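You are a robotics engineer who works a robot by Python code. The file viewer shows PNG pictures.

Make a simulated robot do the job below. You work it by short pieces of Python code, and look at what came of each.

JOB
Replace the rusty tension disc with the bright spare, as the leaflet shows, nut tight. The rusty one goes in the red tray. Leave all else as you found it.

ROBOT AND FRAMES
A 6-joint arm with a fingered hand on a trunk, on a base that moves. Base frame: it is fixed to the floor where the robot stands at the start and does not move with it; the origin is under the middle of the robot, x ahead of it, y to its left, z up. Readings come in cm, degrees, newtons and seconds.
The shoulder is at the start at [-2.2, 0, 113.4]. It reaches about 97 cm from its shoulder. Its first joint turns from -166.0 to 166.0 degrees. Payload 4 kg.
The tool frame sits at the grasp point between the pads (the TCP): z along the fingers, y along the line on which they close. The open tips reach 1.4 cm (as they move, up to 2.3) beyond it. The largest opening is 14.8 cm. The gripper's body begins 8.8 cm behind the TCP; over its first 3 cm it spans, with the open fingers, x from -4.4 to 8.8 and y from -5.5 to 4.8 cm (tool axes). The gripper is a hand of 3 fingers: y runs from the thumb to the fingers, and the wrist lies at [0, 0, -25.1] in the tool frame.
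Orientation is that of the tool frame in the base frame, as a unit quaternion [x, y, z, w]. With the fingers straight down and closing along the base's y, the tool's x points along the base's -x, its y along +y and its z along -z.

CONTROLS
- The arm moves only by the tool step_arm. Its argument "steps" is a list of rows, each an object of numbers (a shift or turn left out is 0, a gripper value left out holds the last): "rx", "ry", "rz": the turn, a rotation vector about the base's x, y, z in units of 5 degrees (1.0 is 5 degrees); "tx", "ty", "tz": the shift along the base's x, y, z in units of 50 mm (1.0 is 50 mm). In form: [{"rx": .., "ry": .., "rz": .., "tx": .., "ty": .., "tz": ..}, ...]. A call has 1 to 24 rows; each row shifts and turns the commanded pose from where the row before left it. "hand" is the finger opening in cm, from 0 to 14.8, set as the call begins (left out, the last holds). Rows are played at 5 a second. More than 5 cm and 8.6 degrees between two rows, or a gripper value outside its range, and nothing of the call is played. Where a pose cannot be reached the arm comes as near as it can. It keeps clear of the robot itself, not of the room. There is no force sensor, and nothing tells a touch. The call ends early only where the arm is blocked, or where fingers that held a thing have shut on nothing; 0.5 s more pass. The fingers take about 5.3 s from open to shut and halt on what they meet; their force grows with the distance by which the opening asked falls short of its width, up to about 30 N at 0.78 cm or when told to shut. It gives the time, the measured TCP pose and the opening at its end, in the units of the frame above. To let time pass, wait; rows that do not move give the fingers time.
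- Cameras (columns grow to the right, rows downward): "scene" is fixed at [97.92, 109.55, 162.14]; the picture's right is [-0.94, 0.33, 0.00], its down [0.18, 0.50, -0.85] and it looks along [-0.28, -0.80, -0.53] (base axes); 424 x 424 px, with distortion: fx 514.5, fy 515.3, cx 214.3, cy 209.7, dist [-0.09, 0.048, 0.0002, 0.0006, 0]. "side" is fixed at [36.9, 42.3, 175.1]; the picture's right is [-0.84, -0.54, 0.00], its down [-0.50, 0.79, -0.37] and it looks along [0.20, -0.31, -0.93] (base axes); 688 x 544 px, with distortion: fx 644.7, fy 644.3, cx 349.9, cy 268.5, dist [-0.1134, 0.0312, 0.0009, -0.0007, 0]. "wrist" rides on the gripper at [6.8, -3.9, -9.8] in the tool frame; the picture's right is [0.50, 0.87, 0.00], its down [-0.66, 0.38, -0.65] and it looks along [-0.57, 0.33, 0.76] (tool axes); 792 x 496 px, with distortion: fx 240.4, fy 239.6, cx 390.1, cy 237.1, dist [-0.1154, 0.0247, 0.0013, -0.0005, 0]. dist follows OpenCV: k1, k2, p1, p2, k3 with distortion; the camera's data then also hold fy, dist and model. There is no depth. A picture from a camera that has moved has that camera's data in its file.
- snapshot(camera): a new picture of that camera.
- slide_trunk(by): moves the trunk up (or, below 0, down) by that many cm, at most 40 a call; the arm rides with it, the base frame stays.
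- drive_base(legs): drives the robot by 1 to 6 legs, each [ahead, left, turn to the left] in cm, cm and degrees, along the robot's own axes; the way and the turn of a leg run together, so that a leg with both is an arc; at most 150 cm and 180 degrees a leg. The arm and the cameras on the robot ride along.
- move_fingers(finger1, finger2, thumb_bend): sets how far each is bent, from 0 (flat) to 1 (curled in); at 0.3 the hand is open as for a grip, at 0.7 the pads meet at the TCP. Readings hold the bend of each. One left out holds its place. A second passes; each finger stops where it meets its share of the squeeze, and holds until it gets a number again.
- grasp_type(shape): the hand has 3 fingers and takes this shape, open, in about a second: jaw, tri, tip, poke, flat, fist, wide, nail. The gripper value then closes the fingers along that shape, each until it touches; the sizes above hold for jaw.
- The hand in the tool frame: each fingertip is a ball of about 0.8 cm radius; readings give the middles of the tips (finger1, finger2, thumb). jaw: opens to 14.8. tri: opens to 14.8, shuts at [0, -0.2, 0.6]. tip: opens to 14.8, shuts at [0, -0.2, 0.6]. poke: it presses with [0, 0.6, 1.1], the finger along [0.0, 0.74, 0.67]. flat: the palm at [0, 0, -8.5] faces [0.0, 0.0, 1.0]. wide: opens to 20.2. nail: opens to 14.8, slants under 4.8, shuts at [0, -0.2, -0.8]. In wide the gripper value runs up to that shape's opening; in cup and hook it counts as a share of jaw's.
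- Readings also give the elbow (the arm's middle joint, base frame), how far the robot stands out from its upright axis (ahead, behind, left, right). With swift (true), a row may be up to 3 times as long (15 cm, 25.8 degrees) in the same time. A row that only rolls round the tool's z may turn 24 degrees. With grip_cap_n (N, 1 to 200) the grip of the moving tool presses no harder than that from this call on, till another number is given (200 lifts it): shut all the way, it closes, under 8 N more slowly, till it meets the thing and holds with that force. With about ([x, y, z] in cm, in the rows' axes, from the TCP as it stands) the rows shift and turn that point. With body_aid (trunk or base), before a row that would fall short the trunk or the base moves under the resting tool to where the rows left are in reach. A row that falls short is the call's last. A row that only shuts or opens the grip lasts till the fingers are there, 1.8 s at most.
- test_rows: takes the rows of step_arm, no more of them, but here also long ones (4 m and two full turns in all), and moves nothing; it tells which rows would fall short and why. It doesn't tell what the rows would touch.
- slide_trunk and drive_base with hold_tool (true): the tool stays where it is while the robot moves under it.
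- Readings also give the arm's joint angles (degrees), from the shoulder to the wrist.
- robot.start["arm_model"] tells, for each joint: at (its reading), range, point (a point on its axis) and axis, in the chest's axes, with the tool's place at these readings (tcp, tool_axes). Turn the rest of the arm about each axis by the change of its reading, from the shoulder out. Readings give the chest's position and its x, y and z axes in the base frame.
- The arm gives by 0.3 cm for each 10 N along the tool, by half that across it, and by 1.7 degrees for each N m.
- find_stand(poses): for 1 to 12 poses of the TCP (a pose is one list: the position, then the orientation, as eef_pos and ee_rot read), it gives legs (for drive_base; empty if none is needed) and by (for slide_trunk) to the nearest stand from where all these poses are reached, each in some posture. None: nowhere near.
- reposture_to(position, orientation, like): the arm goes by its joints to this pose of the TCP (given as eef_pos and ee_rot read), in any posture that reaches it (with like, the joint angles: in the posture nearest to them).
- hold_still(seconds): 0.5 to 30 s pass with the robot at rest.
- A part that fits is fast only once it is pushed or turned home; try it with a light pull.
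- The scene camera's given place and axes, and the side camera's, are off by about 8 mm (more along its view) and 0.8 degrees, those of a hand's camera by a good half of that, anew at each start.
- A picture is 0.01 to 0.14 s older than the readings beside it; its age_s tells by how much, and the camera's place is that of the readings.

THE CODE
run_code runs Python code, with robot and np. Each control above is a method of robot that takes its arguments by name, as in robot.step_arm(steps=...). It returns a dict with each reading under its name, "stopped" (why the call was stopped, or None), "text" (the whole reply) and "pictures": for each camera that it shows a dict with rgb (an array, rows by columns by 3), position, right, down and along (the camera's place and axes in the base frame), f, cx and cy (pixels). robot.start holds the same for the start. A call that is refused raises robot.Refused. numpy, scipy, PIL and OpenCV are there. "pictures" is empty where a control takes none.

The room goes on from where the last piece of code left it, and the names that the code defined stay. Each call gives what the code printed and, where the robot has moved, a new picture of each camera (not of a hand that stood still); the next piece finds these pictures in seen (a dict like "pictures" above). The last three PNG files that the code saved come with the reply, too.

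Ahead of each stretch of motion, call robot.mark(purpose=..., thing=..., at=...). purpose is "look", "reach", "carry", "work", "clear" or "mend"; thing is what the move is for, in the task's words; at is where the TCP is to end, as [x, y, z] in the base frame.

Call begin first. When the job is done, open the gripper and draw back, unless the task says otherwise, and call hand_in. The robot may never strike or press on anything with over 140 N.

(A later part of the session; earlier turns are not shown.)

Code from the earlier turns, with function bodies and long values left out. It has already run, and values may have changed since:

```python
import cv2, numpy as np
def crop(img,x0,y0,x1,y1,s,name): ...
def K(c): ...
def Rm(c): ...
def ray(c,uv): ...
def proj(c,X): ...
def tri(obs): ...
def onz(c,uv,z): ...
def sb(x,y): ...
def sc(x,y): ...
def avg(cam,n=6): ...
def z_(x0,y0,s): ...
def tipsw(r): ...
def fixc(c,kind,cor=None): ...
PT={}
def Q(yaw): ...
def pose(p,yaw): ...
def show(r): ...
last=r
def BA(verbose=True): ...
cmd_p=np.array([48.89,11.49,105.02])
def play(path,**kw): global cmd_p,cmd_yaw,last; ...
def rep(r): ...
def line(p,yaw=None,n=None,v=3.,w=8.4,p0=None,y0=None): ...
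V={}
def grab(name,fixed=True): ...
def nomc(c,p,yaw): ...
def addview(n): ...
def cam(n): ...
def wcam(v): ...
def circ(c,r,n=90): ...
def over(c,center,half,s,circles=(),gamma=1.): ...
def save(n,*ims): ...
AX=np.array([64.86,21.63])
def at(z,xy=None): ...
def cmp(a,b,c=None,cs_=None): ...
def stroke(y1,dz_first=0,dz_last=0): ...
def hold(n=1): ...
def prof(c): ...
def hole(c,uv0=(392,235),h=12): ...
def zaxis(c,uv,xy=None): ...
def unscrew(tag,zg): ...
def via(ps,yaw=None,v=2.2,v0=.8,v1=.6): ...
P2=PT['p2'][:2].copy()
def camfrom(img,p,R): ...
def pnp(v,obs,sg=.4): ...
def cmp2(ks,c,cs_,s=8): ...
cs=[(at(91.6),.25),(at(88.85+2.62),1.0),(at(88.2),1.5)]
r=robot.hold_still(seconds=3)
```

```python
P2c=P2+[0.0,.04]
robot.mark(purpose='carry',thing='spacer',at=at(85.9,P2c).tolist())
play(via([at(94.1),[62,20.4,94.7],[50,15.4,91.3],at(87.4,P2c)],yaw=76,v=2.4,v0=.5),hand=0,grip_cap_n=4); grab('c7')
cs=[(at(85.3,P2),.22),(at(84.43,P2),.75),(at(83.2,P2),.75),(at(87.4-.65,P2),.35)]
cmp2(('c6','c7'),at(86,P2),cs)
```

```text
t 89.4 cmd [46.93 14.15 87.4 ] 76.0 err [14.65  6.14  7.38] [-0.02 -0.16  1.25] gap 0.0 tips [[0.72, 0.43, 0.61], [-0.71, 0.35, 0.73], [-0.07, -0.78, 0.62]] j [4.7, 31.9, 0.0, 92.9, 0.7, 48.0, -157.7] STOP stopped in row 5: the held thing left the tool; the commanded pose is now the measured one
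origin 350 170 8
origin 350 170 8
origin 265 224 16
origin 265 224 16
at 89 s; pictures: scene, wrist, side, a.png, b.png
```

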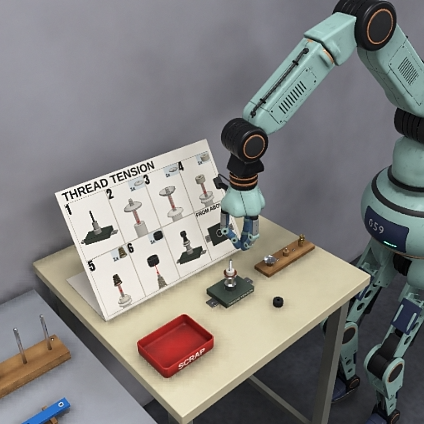

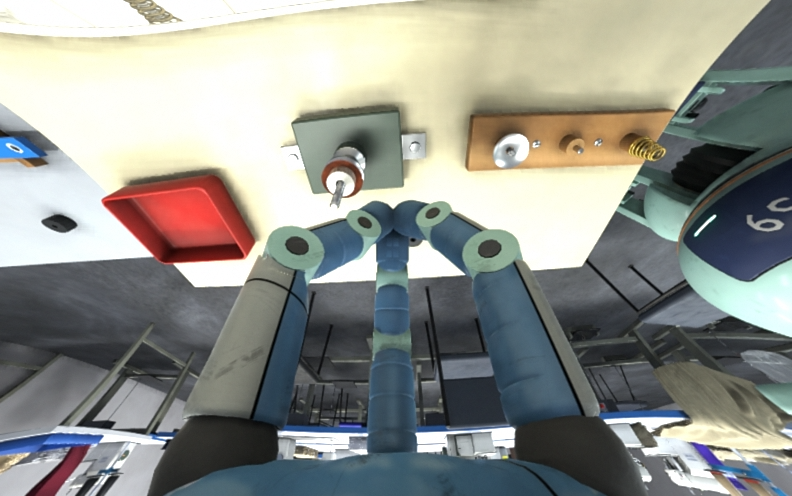

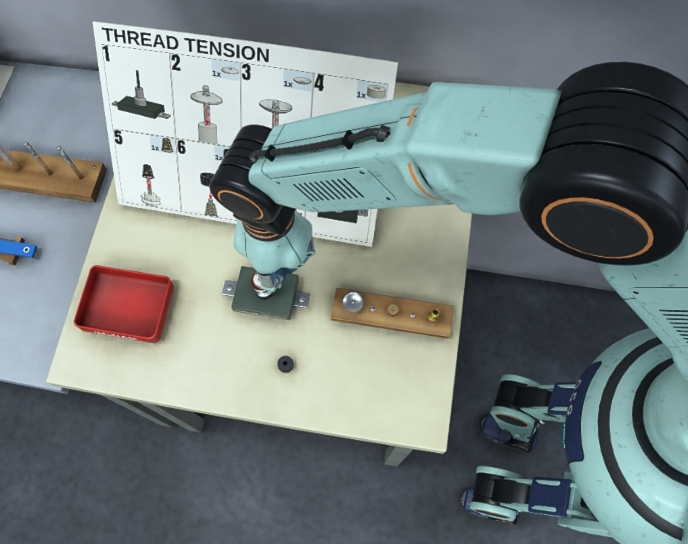

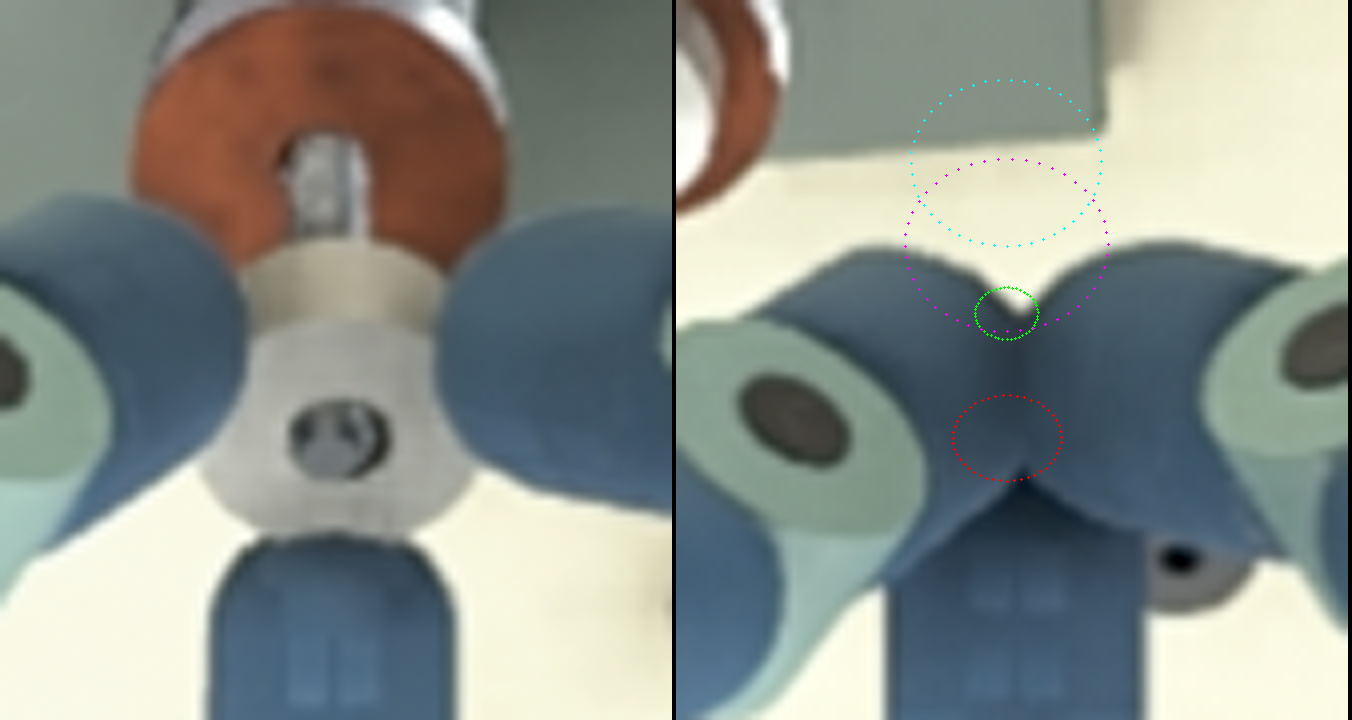

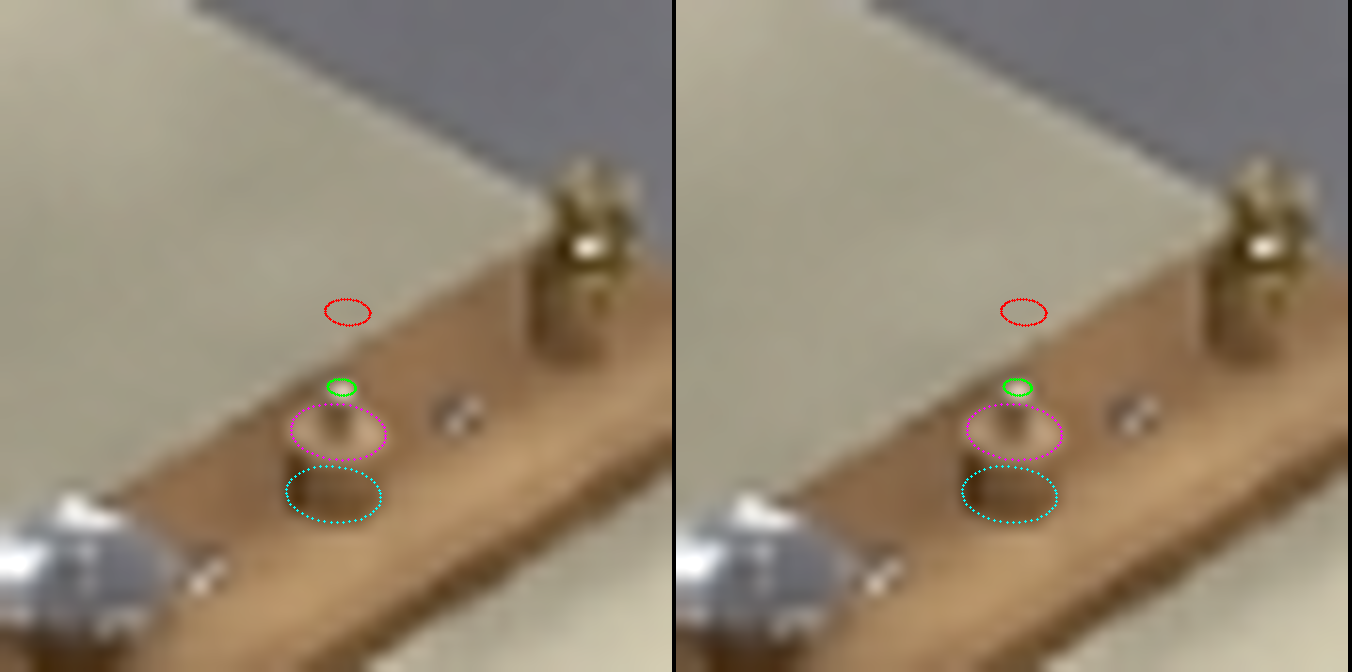

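```python
cmd_p=np.array(last['eef_pos'])-[-.07,.07,0]; cmd_yaw=77.35
V['c7']['p']=cmd_p.copy(); V['c7']['yaw']=cmd_yaw
def balls(c,v,im,x0,y0,s,rad=.8,dz=0):
    for t in v['r']['fingertips']:
        X=v['p']+[0,0,dz]+Q(v['yaw']).apply(t); d=X-c['position']; d/=np.linalg.norm(d); a=np.cross(d,[0,0,1]);a/=np.linalg.norm(a);b=np.cross(d,a)
        th=np.linspace(0,2*np.pi,40); pts_=np.vstack([X+rad*(np.outer(np.cos(th),a)+np.outer(np.sin(th),b)),X])
        for q in (proj(c,pts_)-[x0,y0]+.5)*s-.5: cv2.circle(im,(int(round(q[0])),int(round(q[1]))),2,(255,255,0),-1)
    return im
ims=[]
for k in ('c2','c6'):
    c=wcam(V[k]); ims.append(balls(c,V[k],over(c,(392,220),(56,50),6,[],.7),336,170,6))
save('a.png',*ims)
ims=[]
for k in ('c2','c6'):
    c=fixc(V[k]['scene'],'scene'); ims.append(balls(c,V[k],over(c,(230,264),21,16,[(at(91.6),.25),(at(88.2),1.5)],.7),209,243,16))
save('b.png',*ims)
c=wcam(V['c7']); save('c.png',over(c,(355,160),(85,60),8,[(PT[k],.05) for k in ('gc1','gc2','gc3','gc4','b1','b2')]+[(at(91.65),.2),(at(88.85),1),(at(88.2),1.5)],.8))
```

```text
origin 336 170 6
origin 336 170 6
origin 209 243 16
origin 209 243 16
origin 270 100 8
at 89 s; pictures: a.png, b.png, c.png
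```

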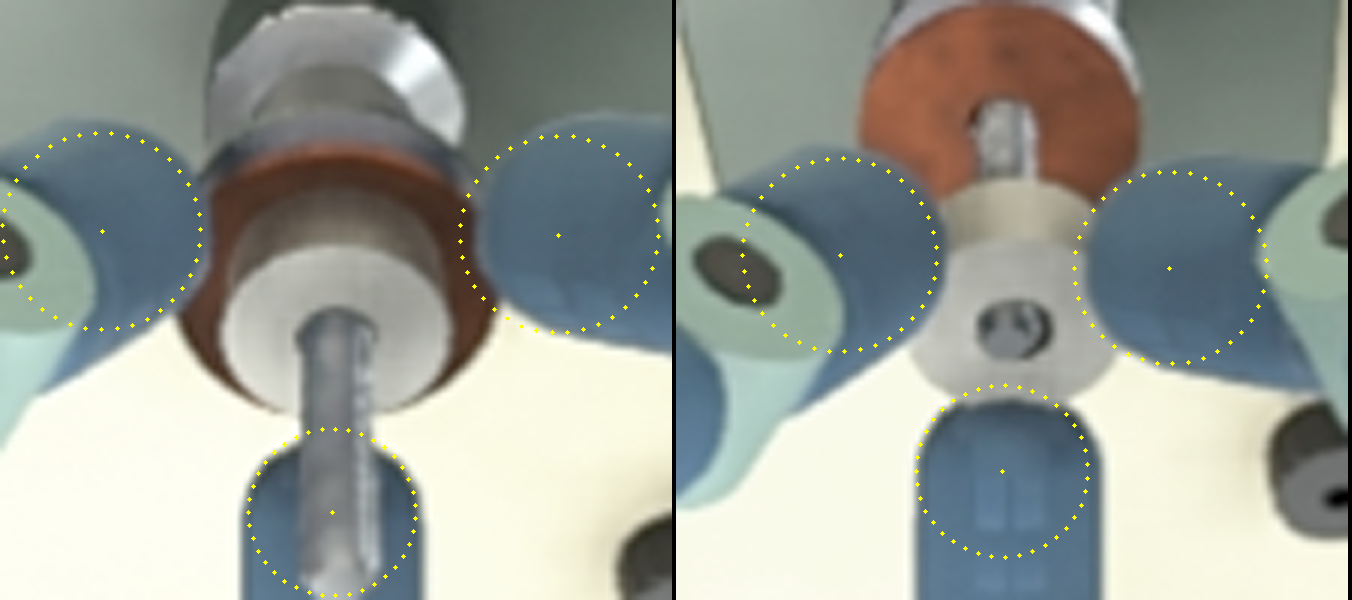

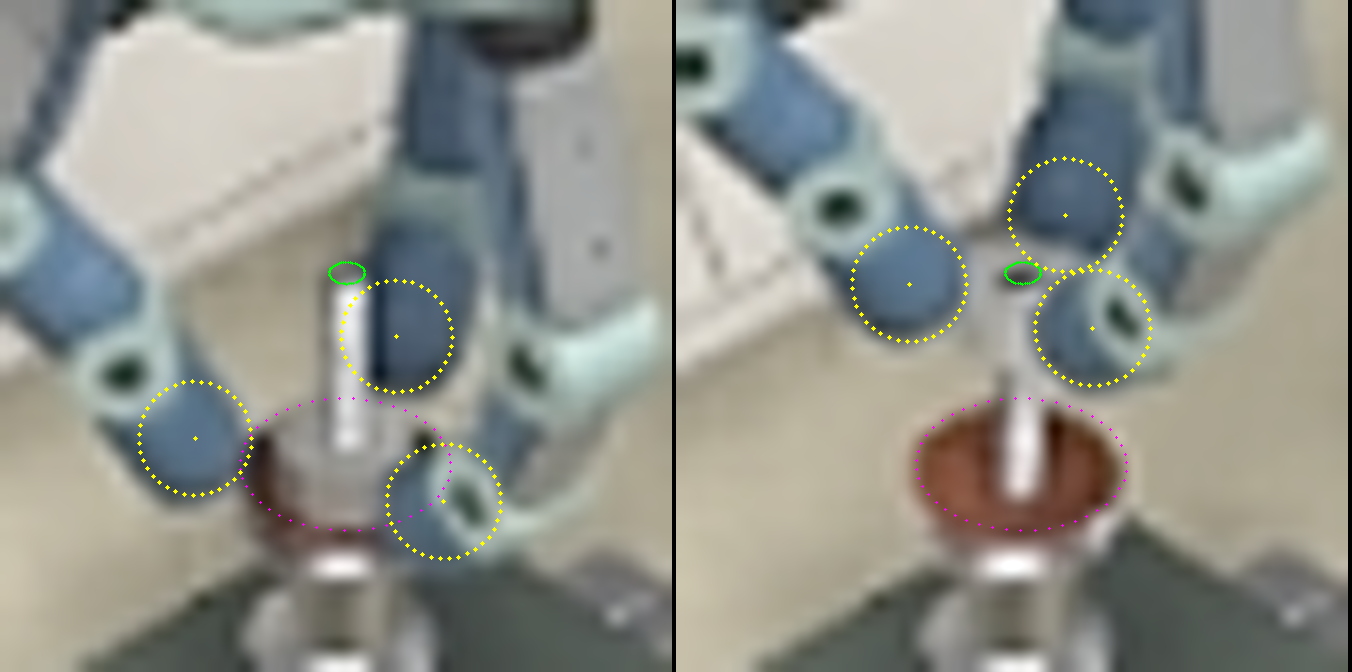

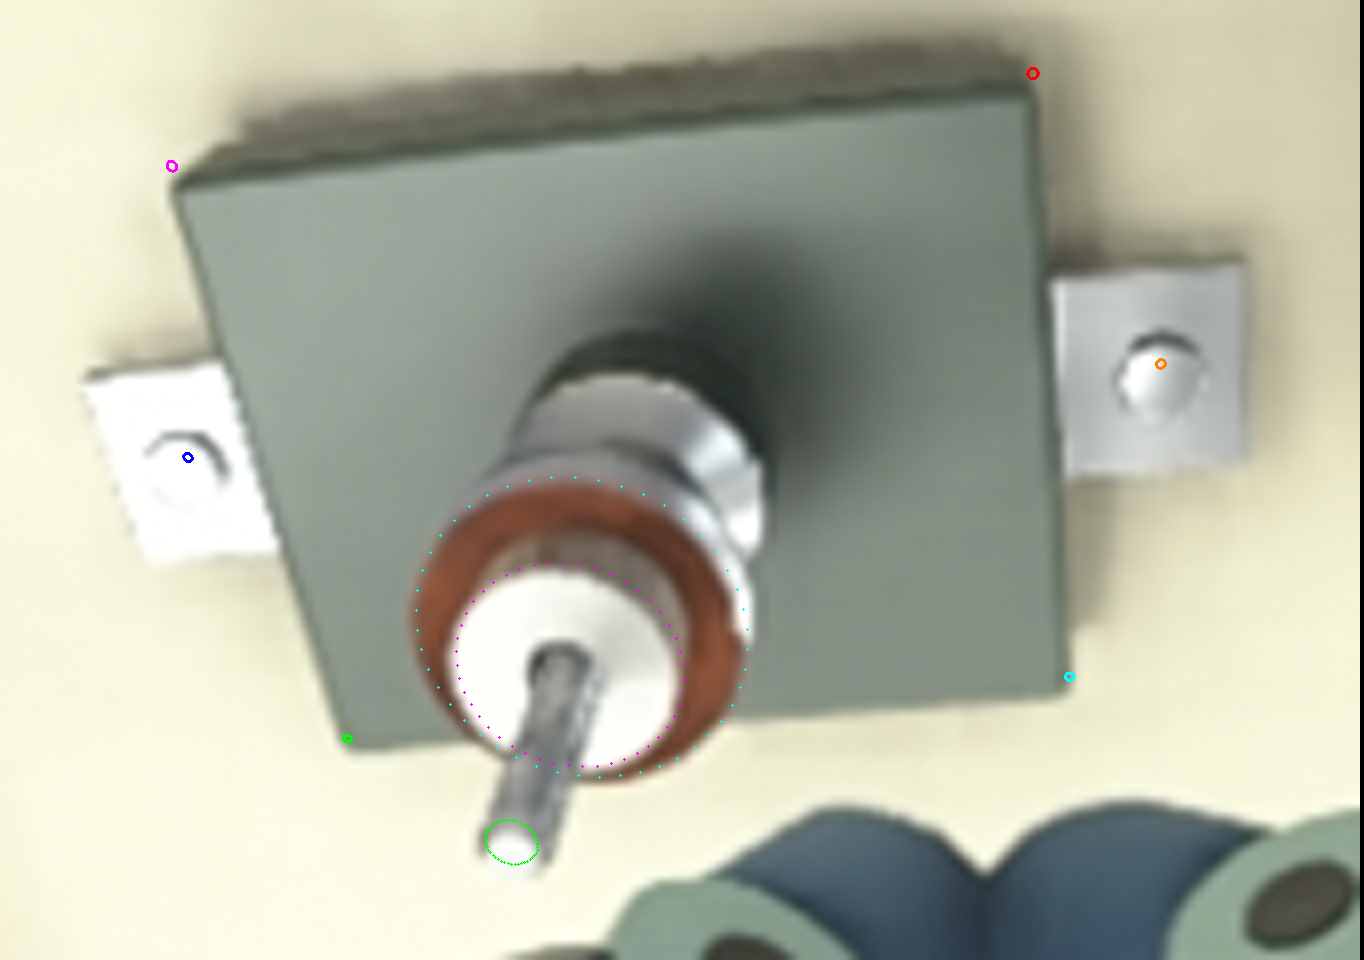

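```python
robot.mark(purpose='mend',thing='spacer',at=at(89.0).tolist())
r=robot.grasp_type(shape='nail'); rep(r)
play(line(at(93.2),yaw=78,n=20),hand=3.4); grab('c8')
c=wcam(V['c8']); cs=[(at(91.6),.25),(at(88.85),1.0),(at(88.2),1.5)]
def look(k,cs,cen=(230,264)):
    c=wcam(V[k]); a=balls(c,V[k],over(c,(392,220),(66,55),5,cs,.7),326,165,5)
    c=fixc(V[k]['scene'],'scene'); b=balls(c,V[k],over(c,cen,28,12,cs,.7),cen[0]-28,cen[1]-28,12); save('a.png',a,b)
look('c8',cs)
```

```text
t 90.3 cmd [61.65 20.22 94.78] 77.3 err [-0.05  0.08  0.  ] [-0.09 -0.07 -0.1 ] gap 13.81 tips [[6.84, 3.89, 0.77], [-6.86, 3.93, 0.83], [0.06, -7.57, 0.85]] j [4.6, 32.0, 0.0, 92.7, 0.6, 48.2, -157.7] 
t 94.8 cmd [64.86 21.63 93.2 ] 78.0 err [-0.08  0.13 -0.11] [-0.14  0.18 -0.18] gap 3.47 tips [[2.12, 1.25, -0.74], [-2.09, 1.29, -0.85], [-0.01, -2.54, -0.88]] j [3.7, 37.8, 0.0, 84.5, 0.5, 50.6, -157.2] 
origin 326 165 5
origin 202 236 12
at 95 s; pictures: scene, wrist, side, a.png
```

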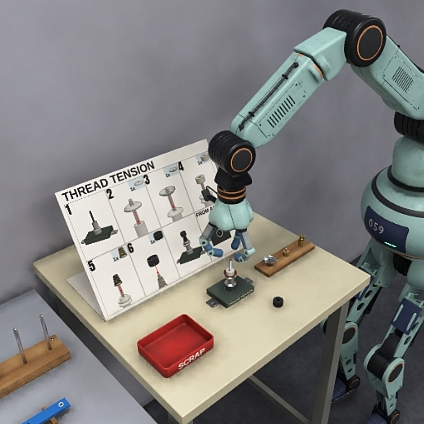

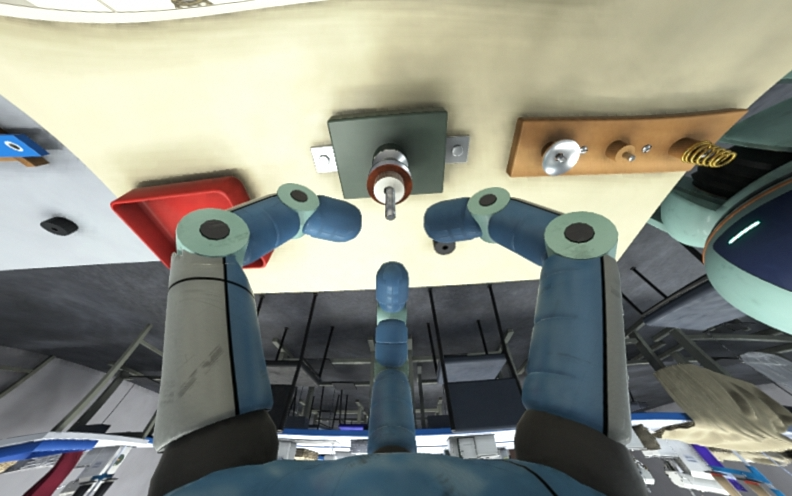

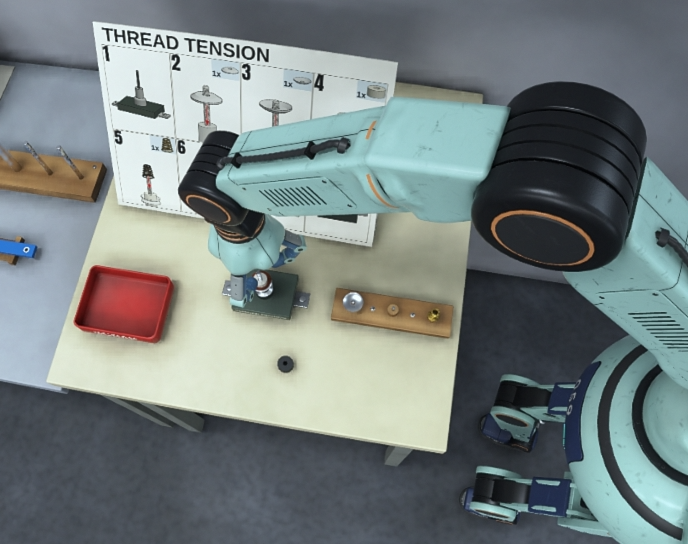

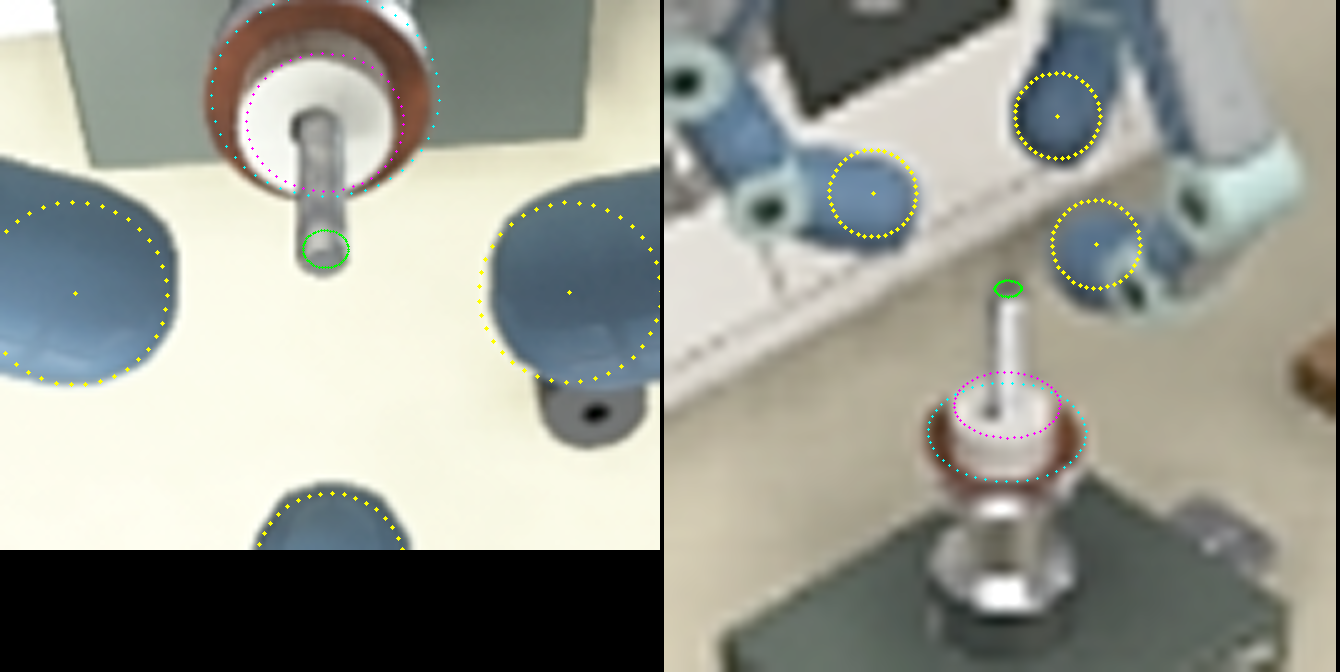

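```python
AXc=AX+[.10,.04]
robot.mark(purpose='reach',thing='spacer',at=at(88.3,AXc).tolist())
play(via([at(90.5,AXc),at(88.3,AXc)],v=1.2,v1=.35),hand=2.5); grab('c9')
look('c9',cs,(230,268))
```

```text
t 96.5 cmd [64.96 21.67 88.3 ] 78.0 err [-0.07  0.07 -0.09] [ 0.    0.   -0.18] gap 2.44 tips [[1.69, 1.03, -0.85], [-1.74, 1.02, -0.83], [-0.04, -2.06, -0.77]] j [3.7, 42.5, 0.0, 84.8, 0.5, 45.6, -157.2] 
origin 326 165 5
origin 202 240 12
at 97 s; pictures: scene, wrist, side, a.png
```

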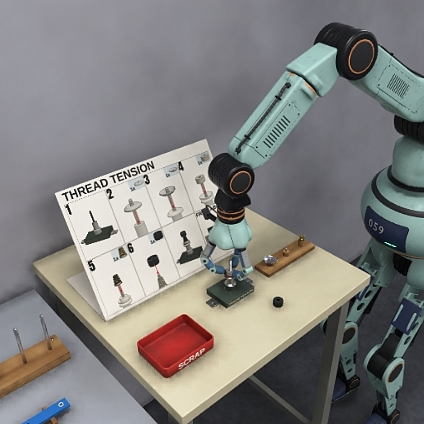

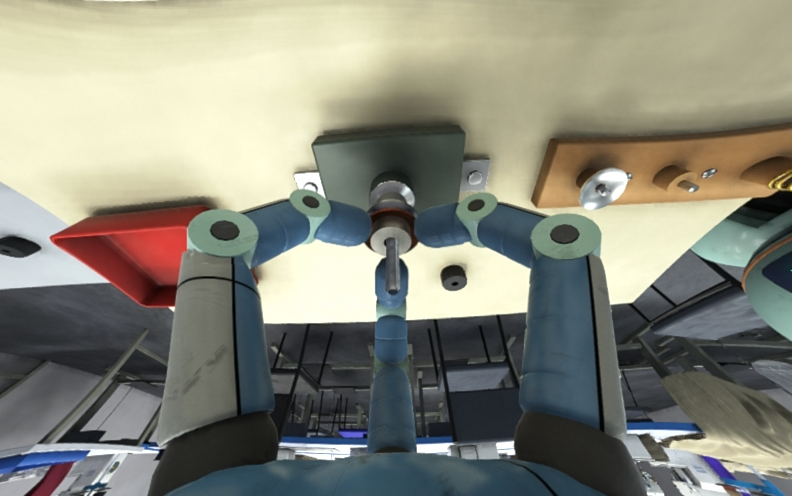

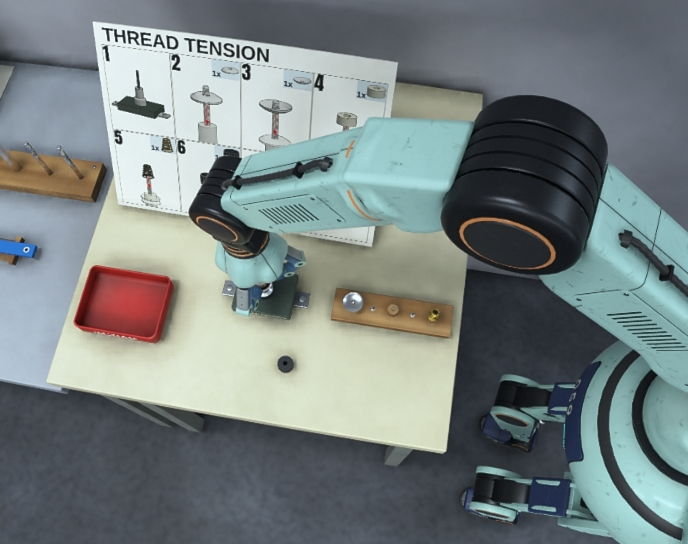

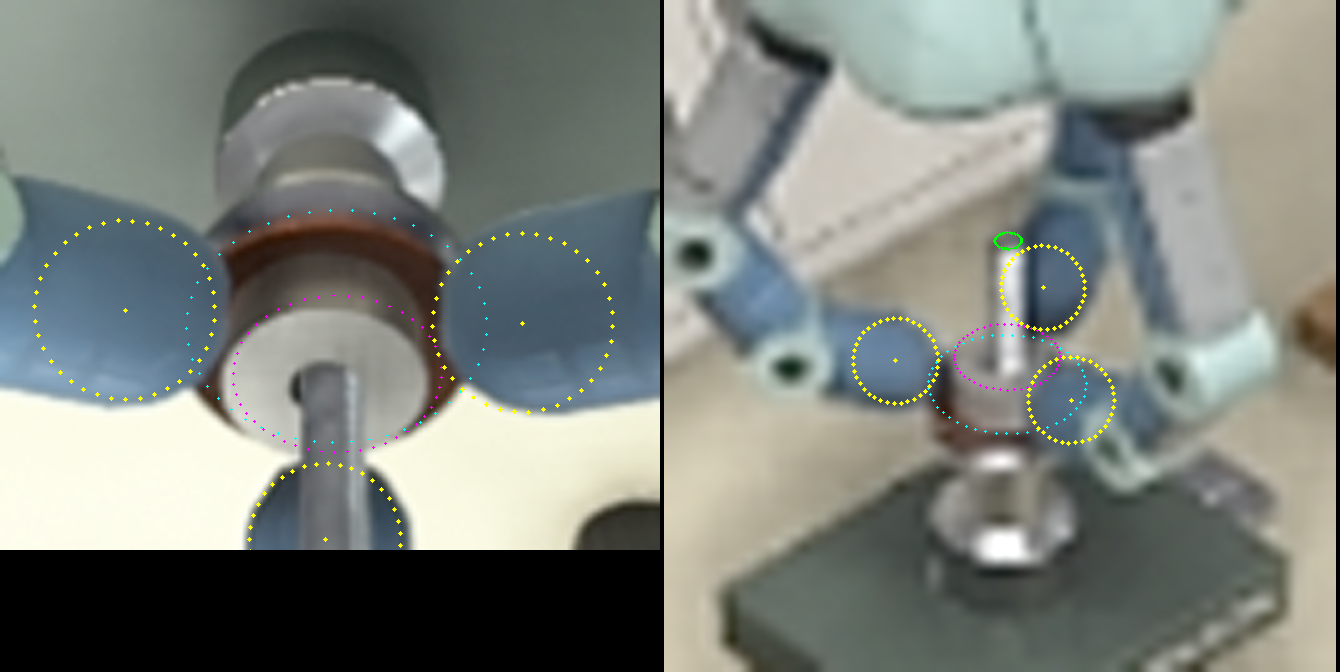

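```python
play(hold(),hand=0,grip_cap_n=5); grab('c10')
save('a.png',*[over(wcam(V[k]),(392,232),(40,42),8,[],.6) for k in ('c9','c10')])
save('b.png',*[over(fixc(V[k]['scene'],'scene'),at(89),16,20,[],.7) for k in ('c9','c10')])
```

```text
t 97.8 cmd [64.96 21.67 88.3 ] 78.0 err [-0.17  0.01 -0.09] [ 0.    0.   -0.18] gap 1.45 tips [[1.2, 0.67, -0.81], [-1.3, 0.8, -0.79], [0.04, -1.53, -0.95]] j [3.7, 42.4, 0.0, 84.9, 0.5, 45.6, -157.2] 
origin 352 190 8
origin 352 190 8
origin 214 252 20
origin 214 252 20
at 98 s; pictures: scene, wrist, side, a.png, b.png
```

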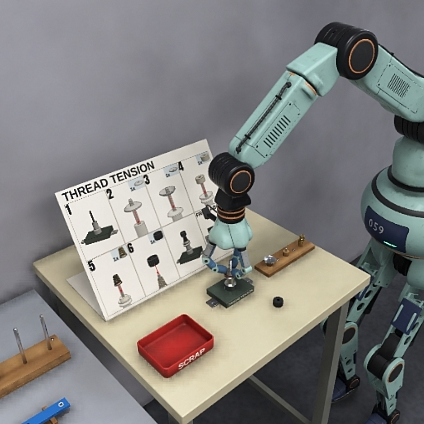

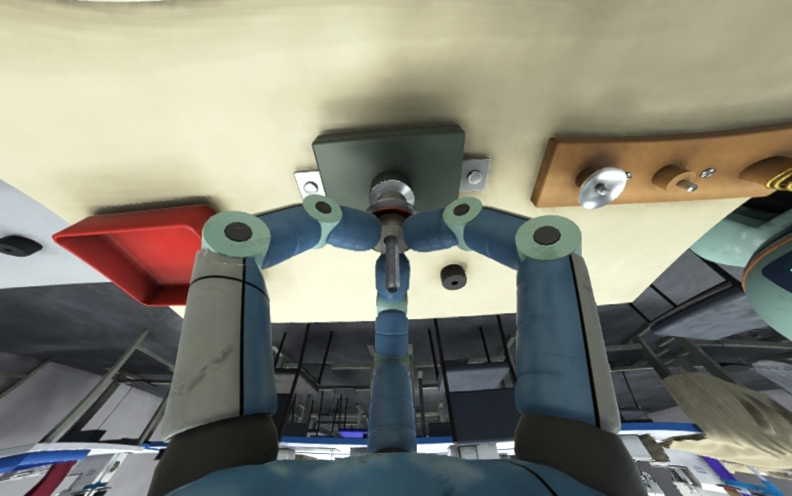

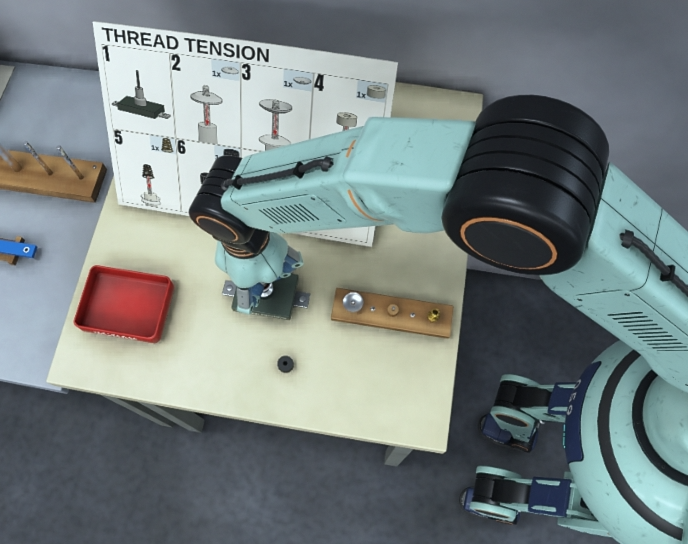

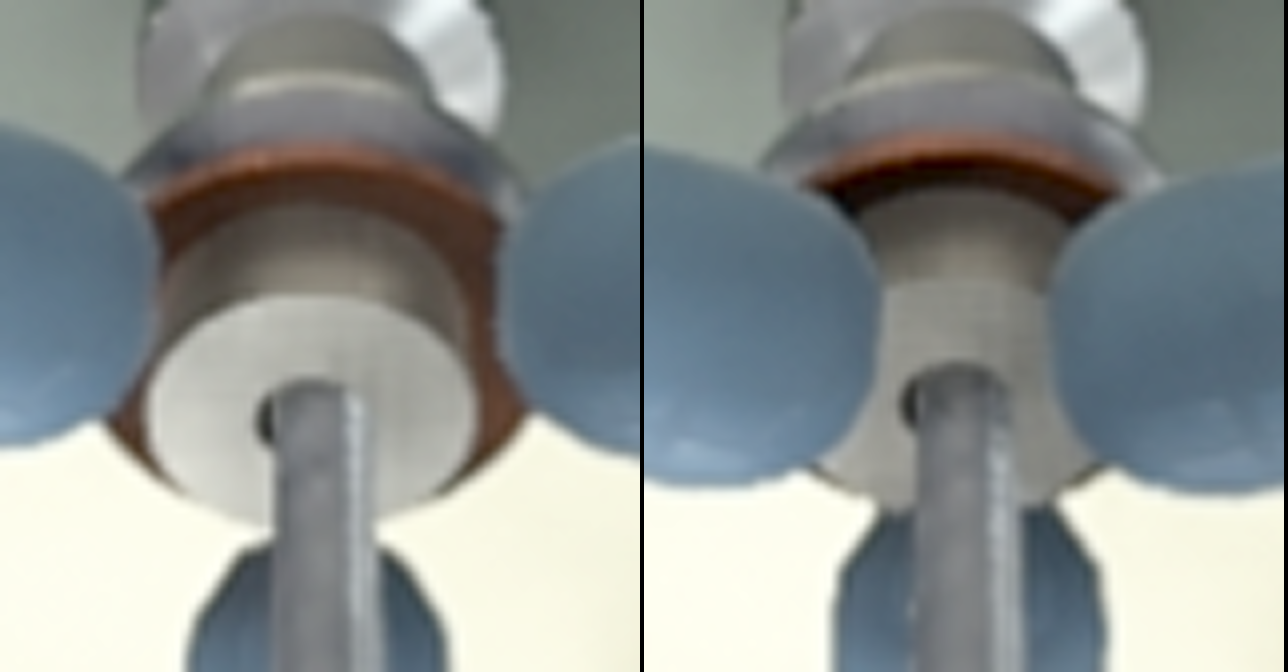

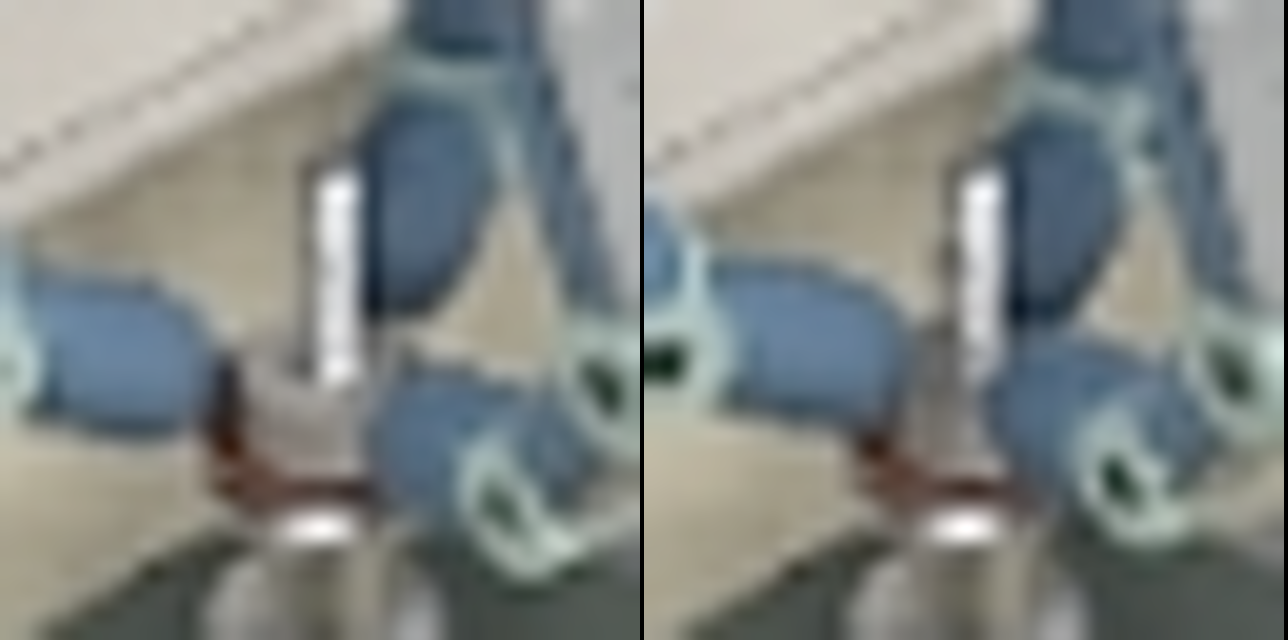

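```python
robot.mark(purpose='carry',thing='spacer',at=at(84.8,P2).tolist())
play(line(at(91.0,AXc),n=5)); grab('c11')
save('a.png',*[over(wcam(V[k]),(392,232),(40,42),8,[],.6) for k in ('c10','c11')])
save('b.png',*[over(fixc(V[k]['scene'],'scene'),at(90.5),16,20,[],.7) for k in ('c10','c11')])
```

```text
t 99.2 cmd [64.96 21.67 91.  ] 78.0 err [-0.1   0.06 -0.22] [ 0.    0.   -0.18] gap 1.35 tips [[1.2, 0.67, -0.81], [-1.3, 0.8, -0.79], [0.04, -1.53, -0.95]] j [3.7, 40.0, 0.0, 84.6, 0.5, 48.4, -157.2] 
origin 352 190 8
origin 352 190 8
origin 214 247 20
origin 214 247 20
at 99 s; pictures: scene, wrist, side, a.png, b.png
```

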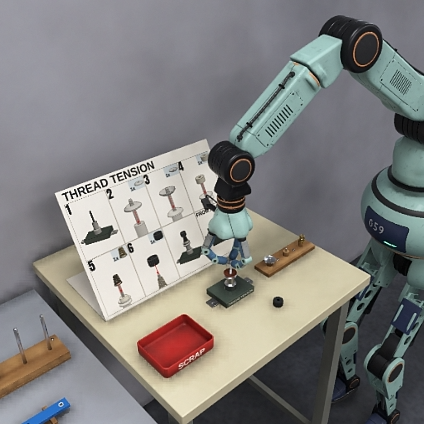

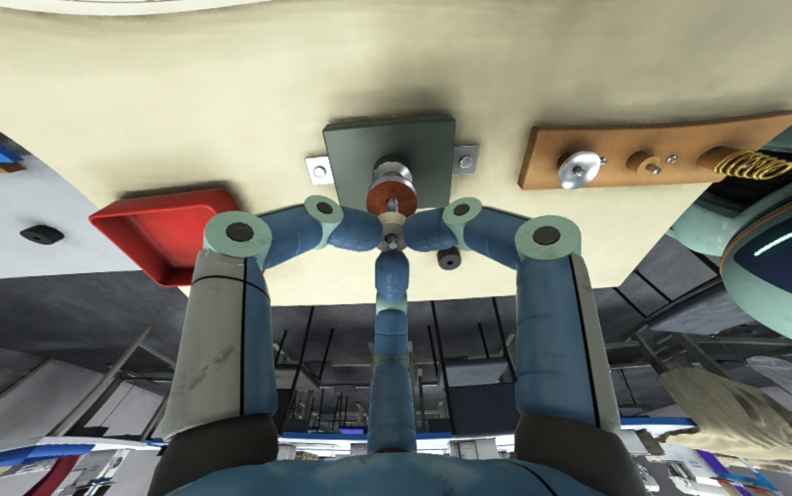

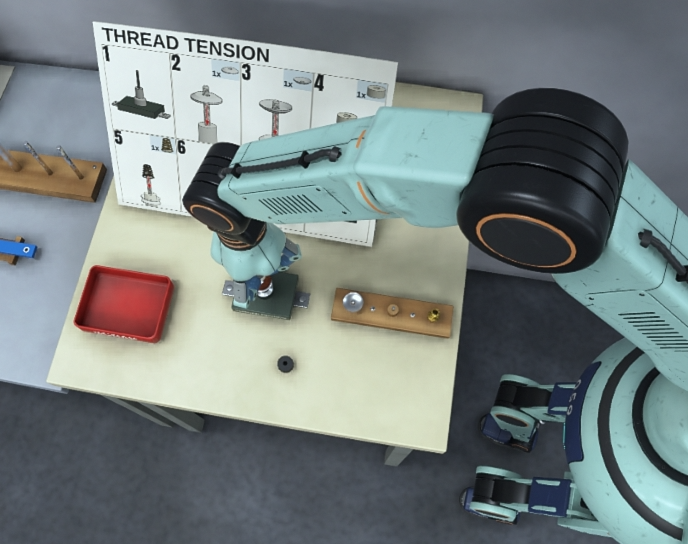

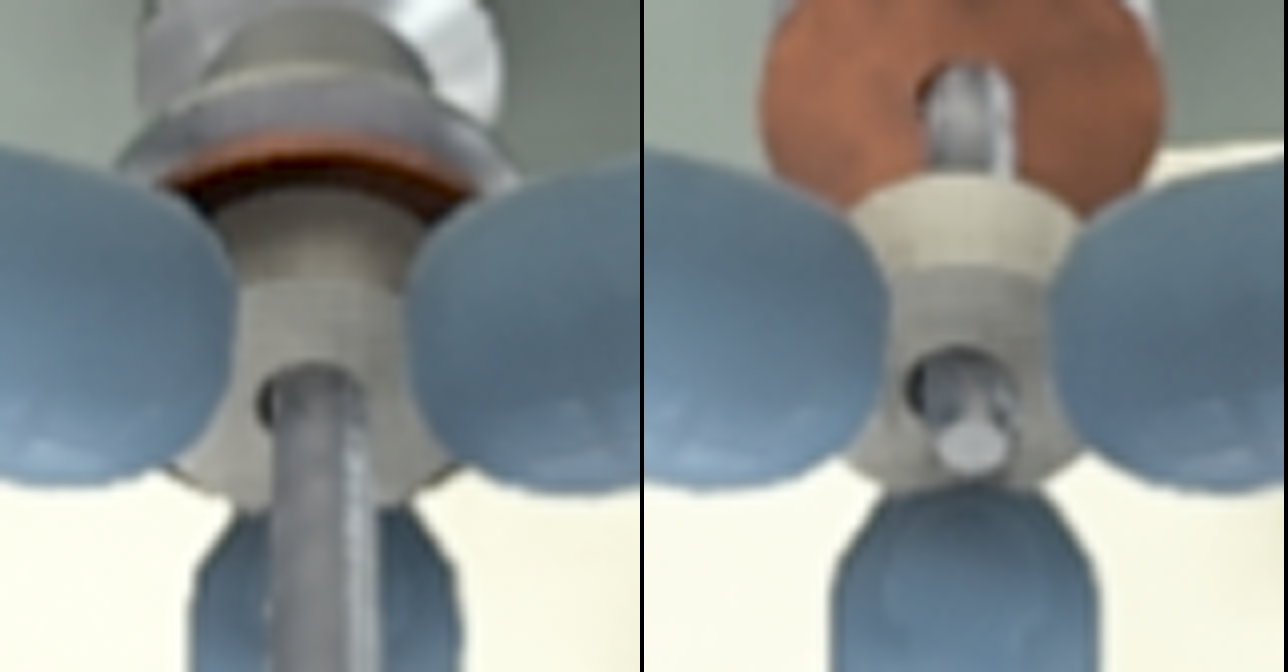

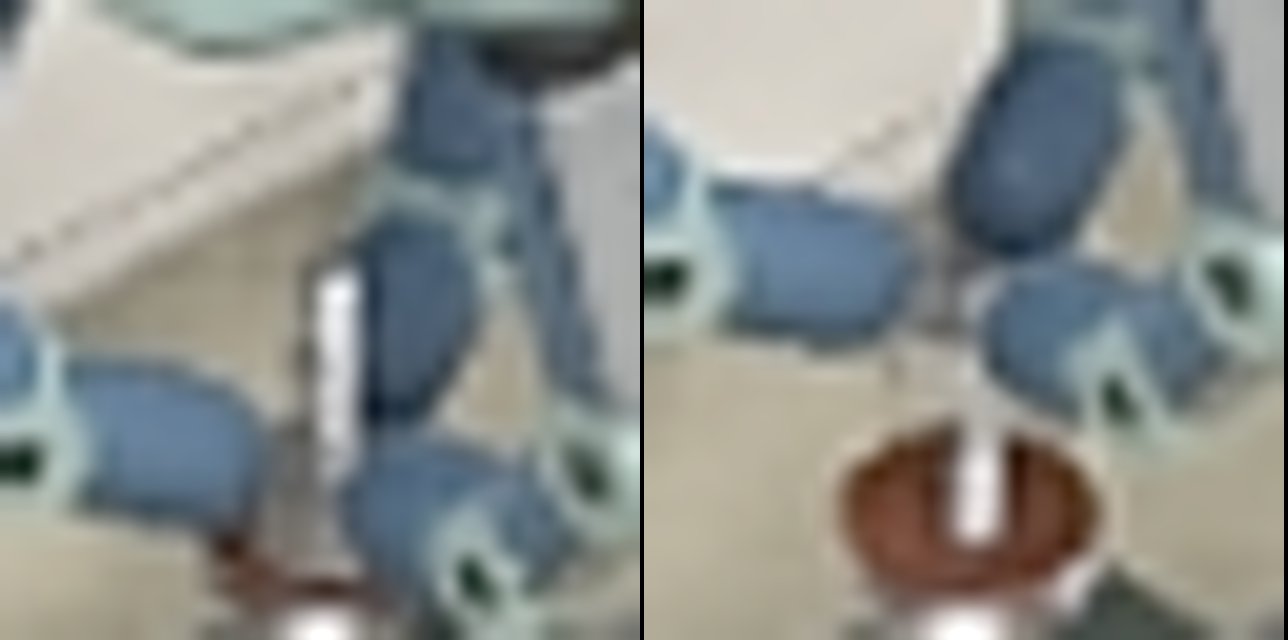

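```python
r=robot.hold_still(seconds=3); rep(r); grab('c12')
save('a.png',*[over(wcam(V[k]),(392,232),(26,30),12,[],.6) for k in ('c11','c12')])
for k in ('c10','c11','c12'): print(V[k]['wrist']['rgb'][206:228,390:394].mean((1,2)).round())
```

```text
t 102.2 cmd [64.96 21.67 91.  ] 78.0 err [-0.1   0.05 -0.17] [ 0.    0.   -0.18] gap 1.34 tips [[1.25, 0.57, -0.79], [-1.34, 0.65, -0.87], [0.01, -1.51, -0.82]] j [3.8, 40.0, 0.0, 84.5, 0.5, 48.5, -157.2] 
origin 366 202 12
origin 366 202 12
[69. 61. 48. 15.  4.  4.  5. 15. 29. 31. 32. 34. 40. 49. 58. 68. 74. 79. 83. 91. 89. 91.]
[ 98.  88.  79.  72.  68.  94. 156. 158. 154. 152. 150. 148. 144. 139. 138. 139. 135. 105.  98.  96.  94.  95.]
[ 95.  86.  76.  72.  78. 118. 158. 158. 153. 150. 150. 150. 146. 145. 145. 139. 104.  98.  96.  95.  91.  89.]
at 102 s; pictures: scene, wrist, side, a.png
```

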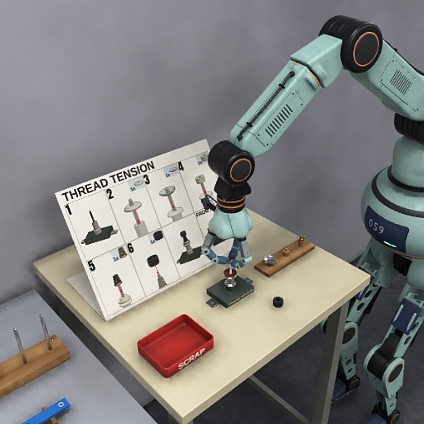

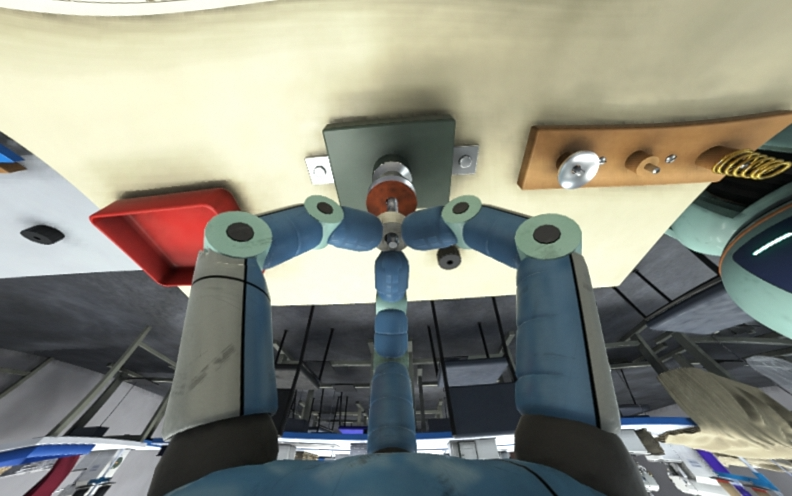

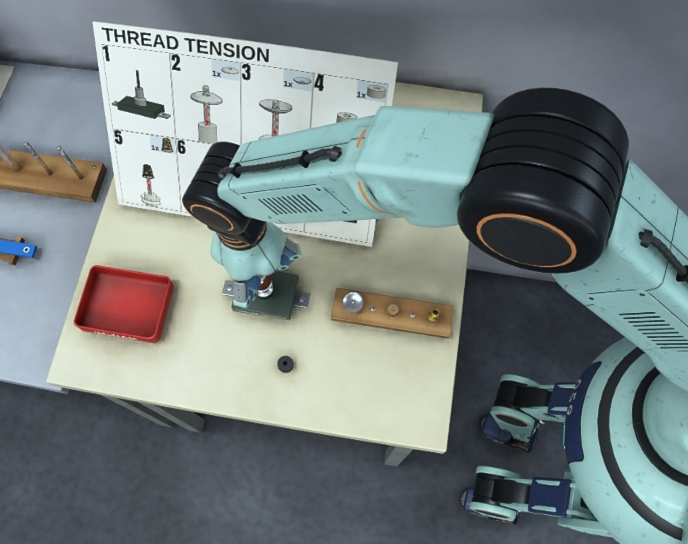

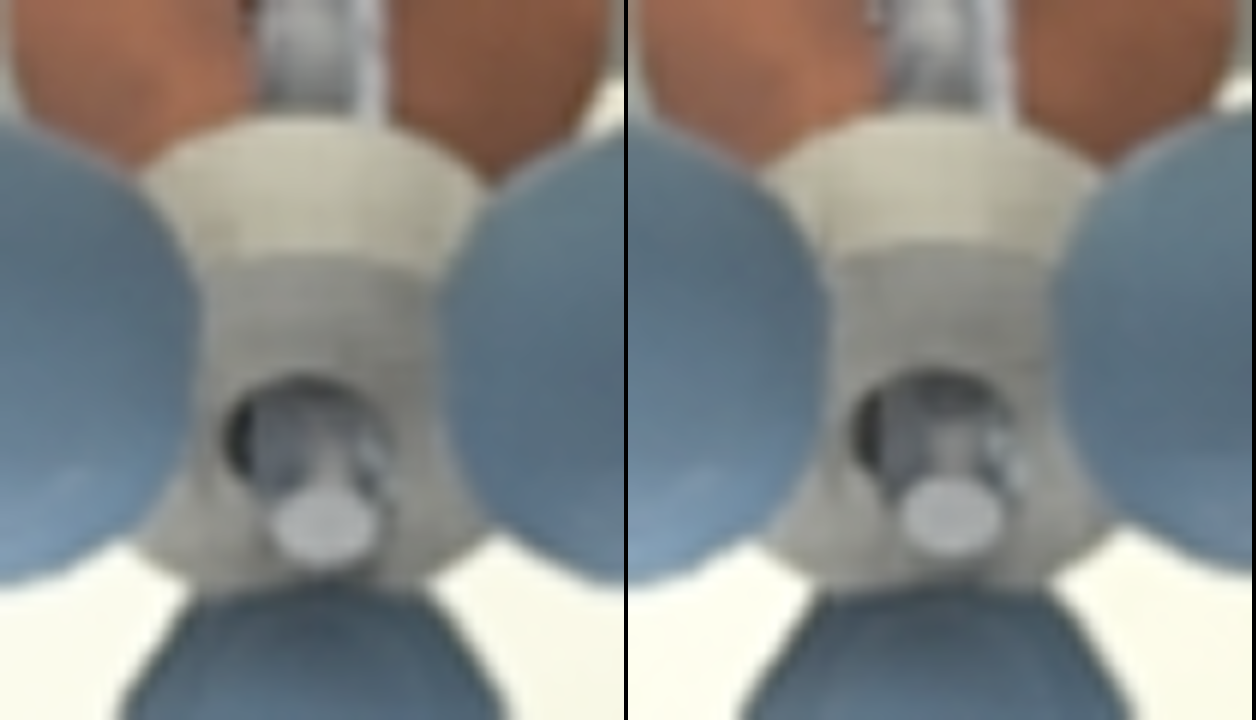

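```python
P2c=P2+[.07,.09]
robot.mark(purpose='carry',thing='spacer',at=at(84.95,P2c).tolist())
play(via([at(92.8,AXc),[62,20.4,93.2],[50,15.4,89.0],at(86.35,P2c)],yaw=76,v=2.8,v0=.7,v1=.7)); grab('c13')
cs=[(at(85.3+.1,P2c),.22),(at(84.53,P2c),.75),(at(83.3,P2c),.75),(at(86.35+.4,P2c),.35)]
save('a.png',*[over(wcam(V[k]),(392,222),(32,40),10,cs if k=='c13' else [],.7) for k in ('c12','c13')])
save('b.png',*[over(fixc(V[k]['scene'],'scene'),at(86,P2),16,20,[(at(85.2,P2),.22),(at(85.8,P2),1),(at(86.6,P2),1)],.7) for k in ('c12','c13')])
```

```text
t 105.3 cmd [47.   14.2  86.35] 76.0 err [-0.14  0.06  0.1 ] [-0.14  0.18 -0.13] gap 1.4 tips [[1.18, 0.61, -0.76], [-1.33, 0.72, -0.97], [0.01, -1.51, -0.82]] j [9.3, 26.5, 0.0, 126.0, 2.8, 20.7, -163.0] 
origin 360 182 10
origin 360 182 10
origin 270 229 20
origin 270 229 20
at 105 s; pictures: scene, wrist, side, a.png, b.png
```

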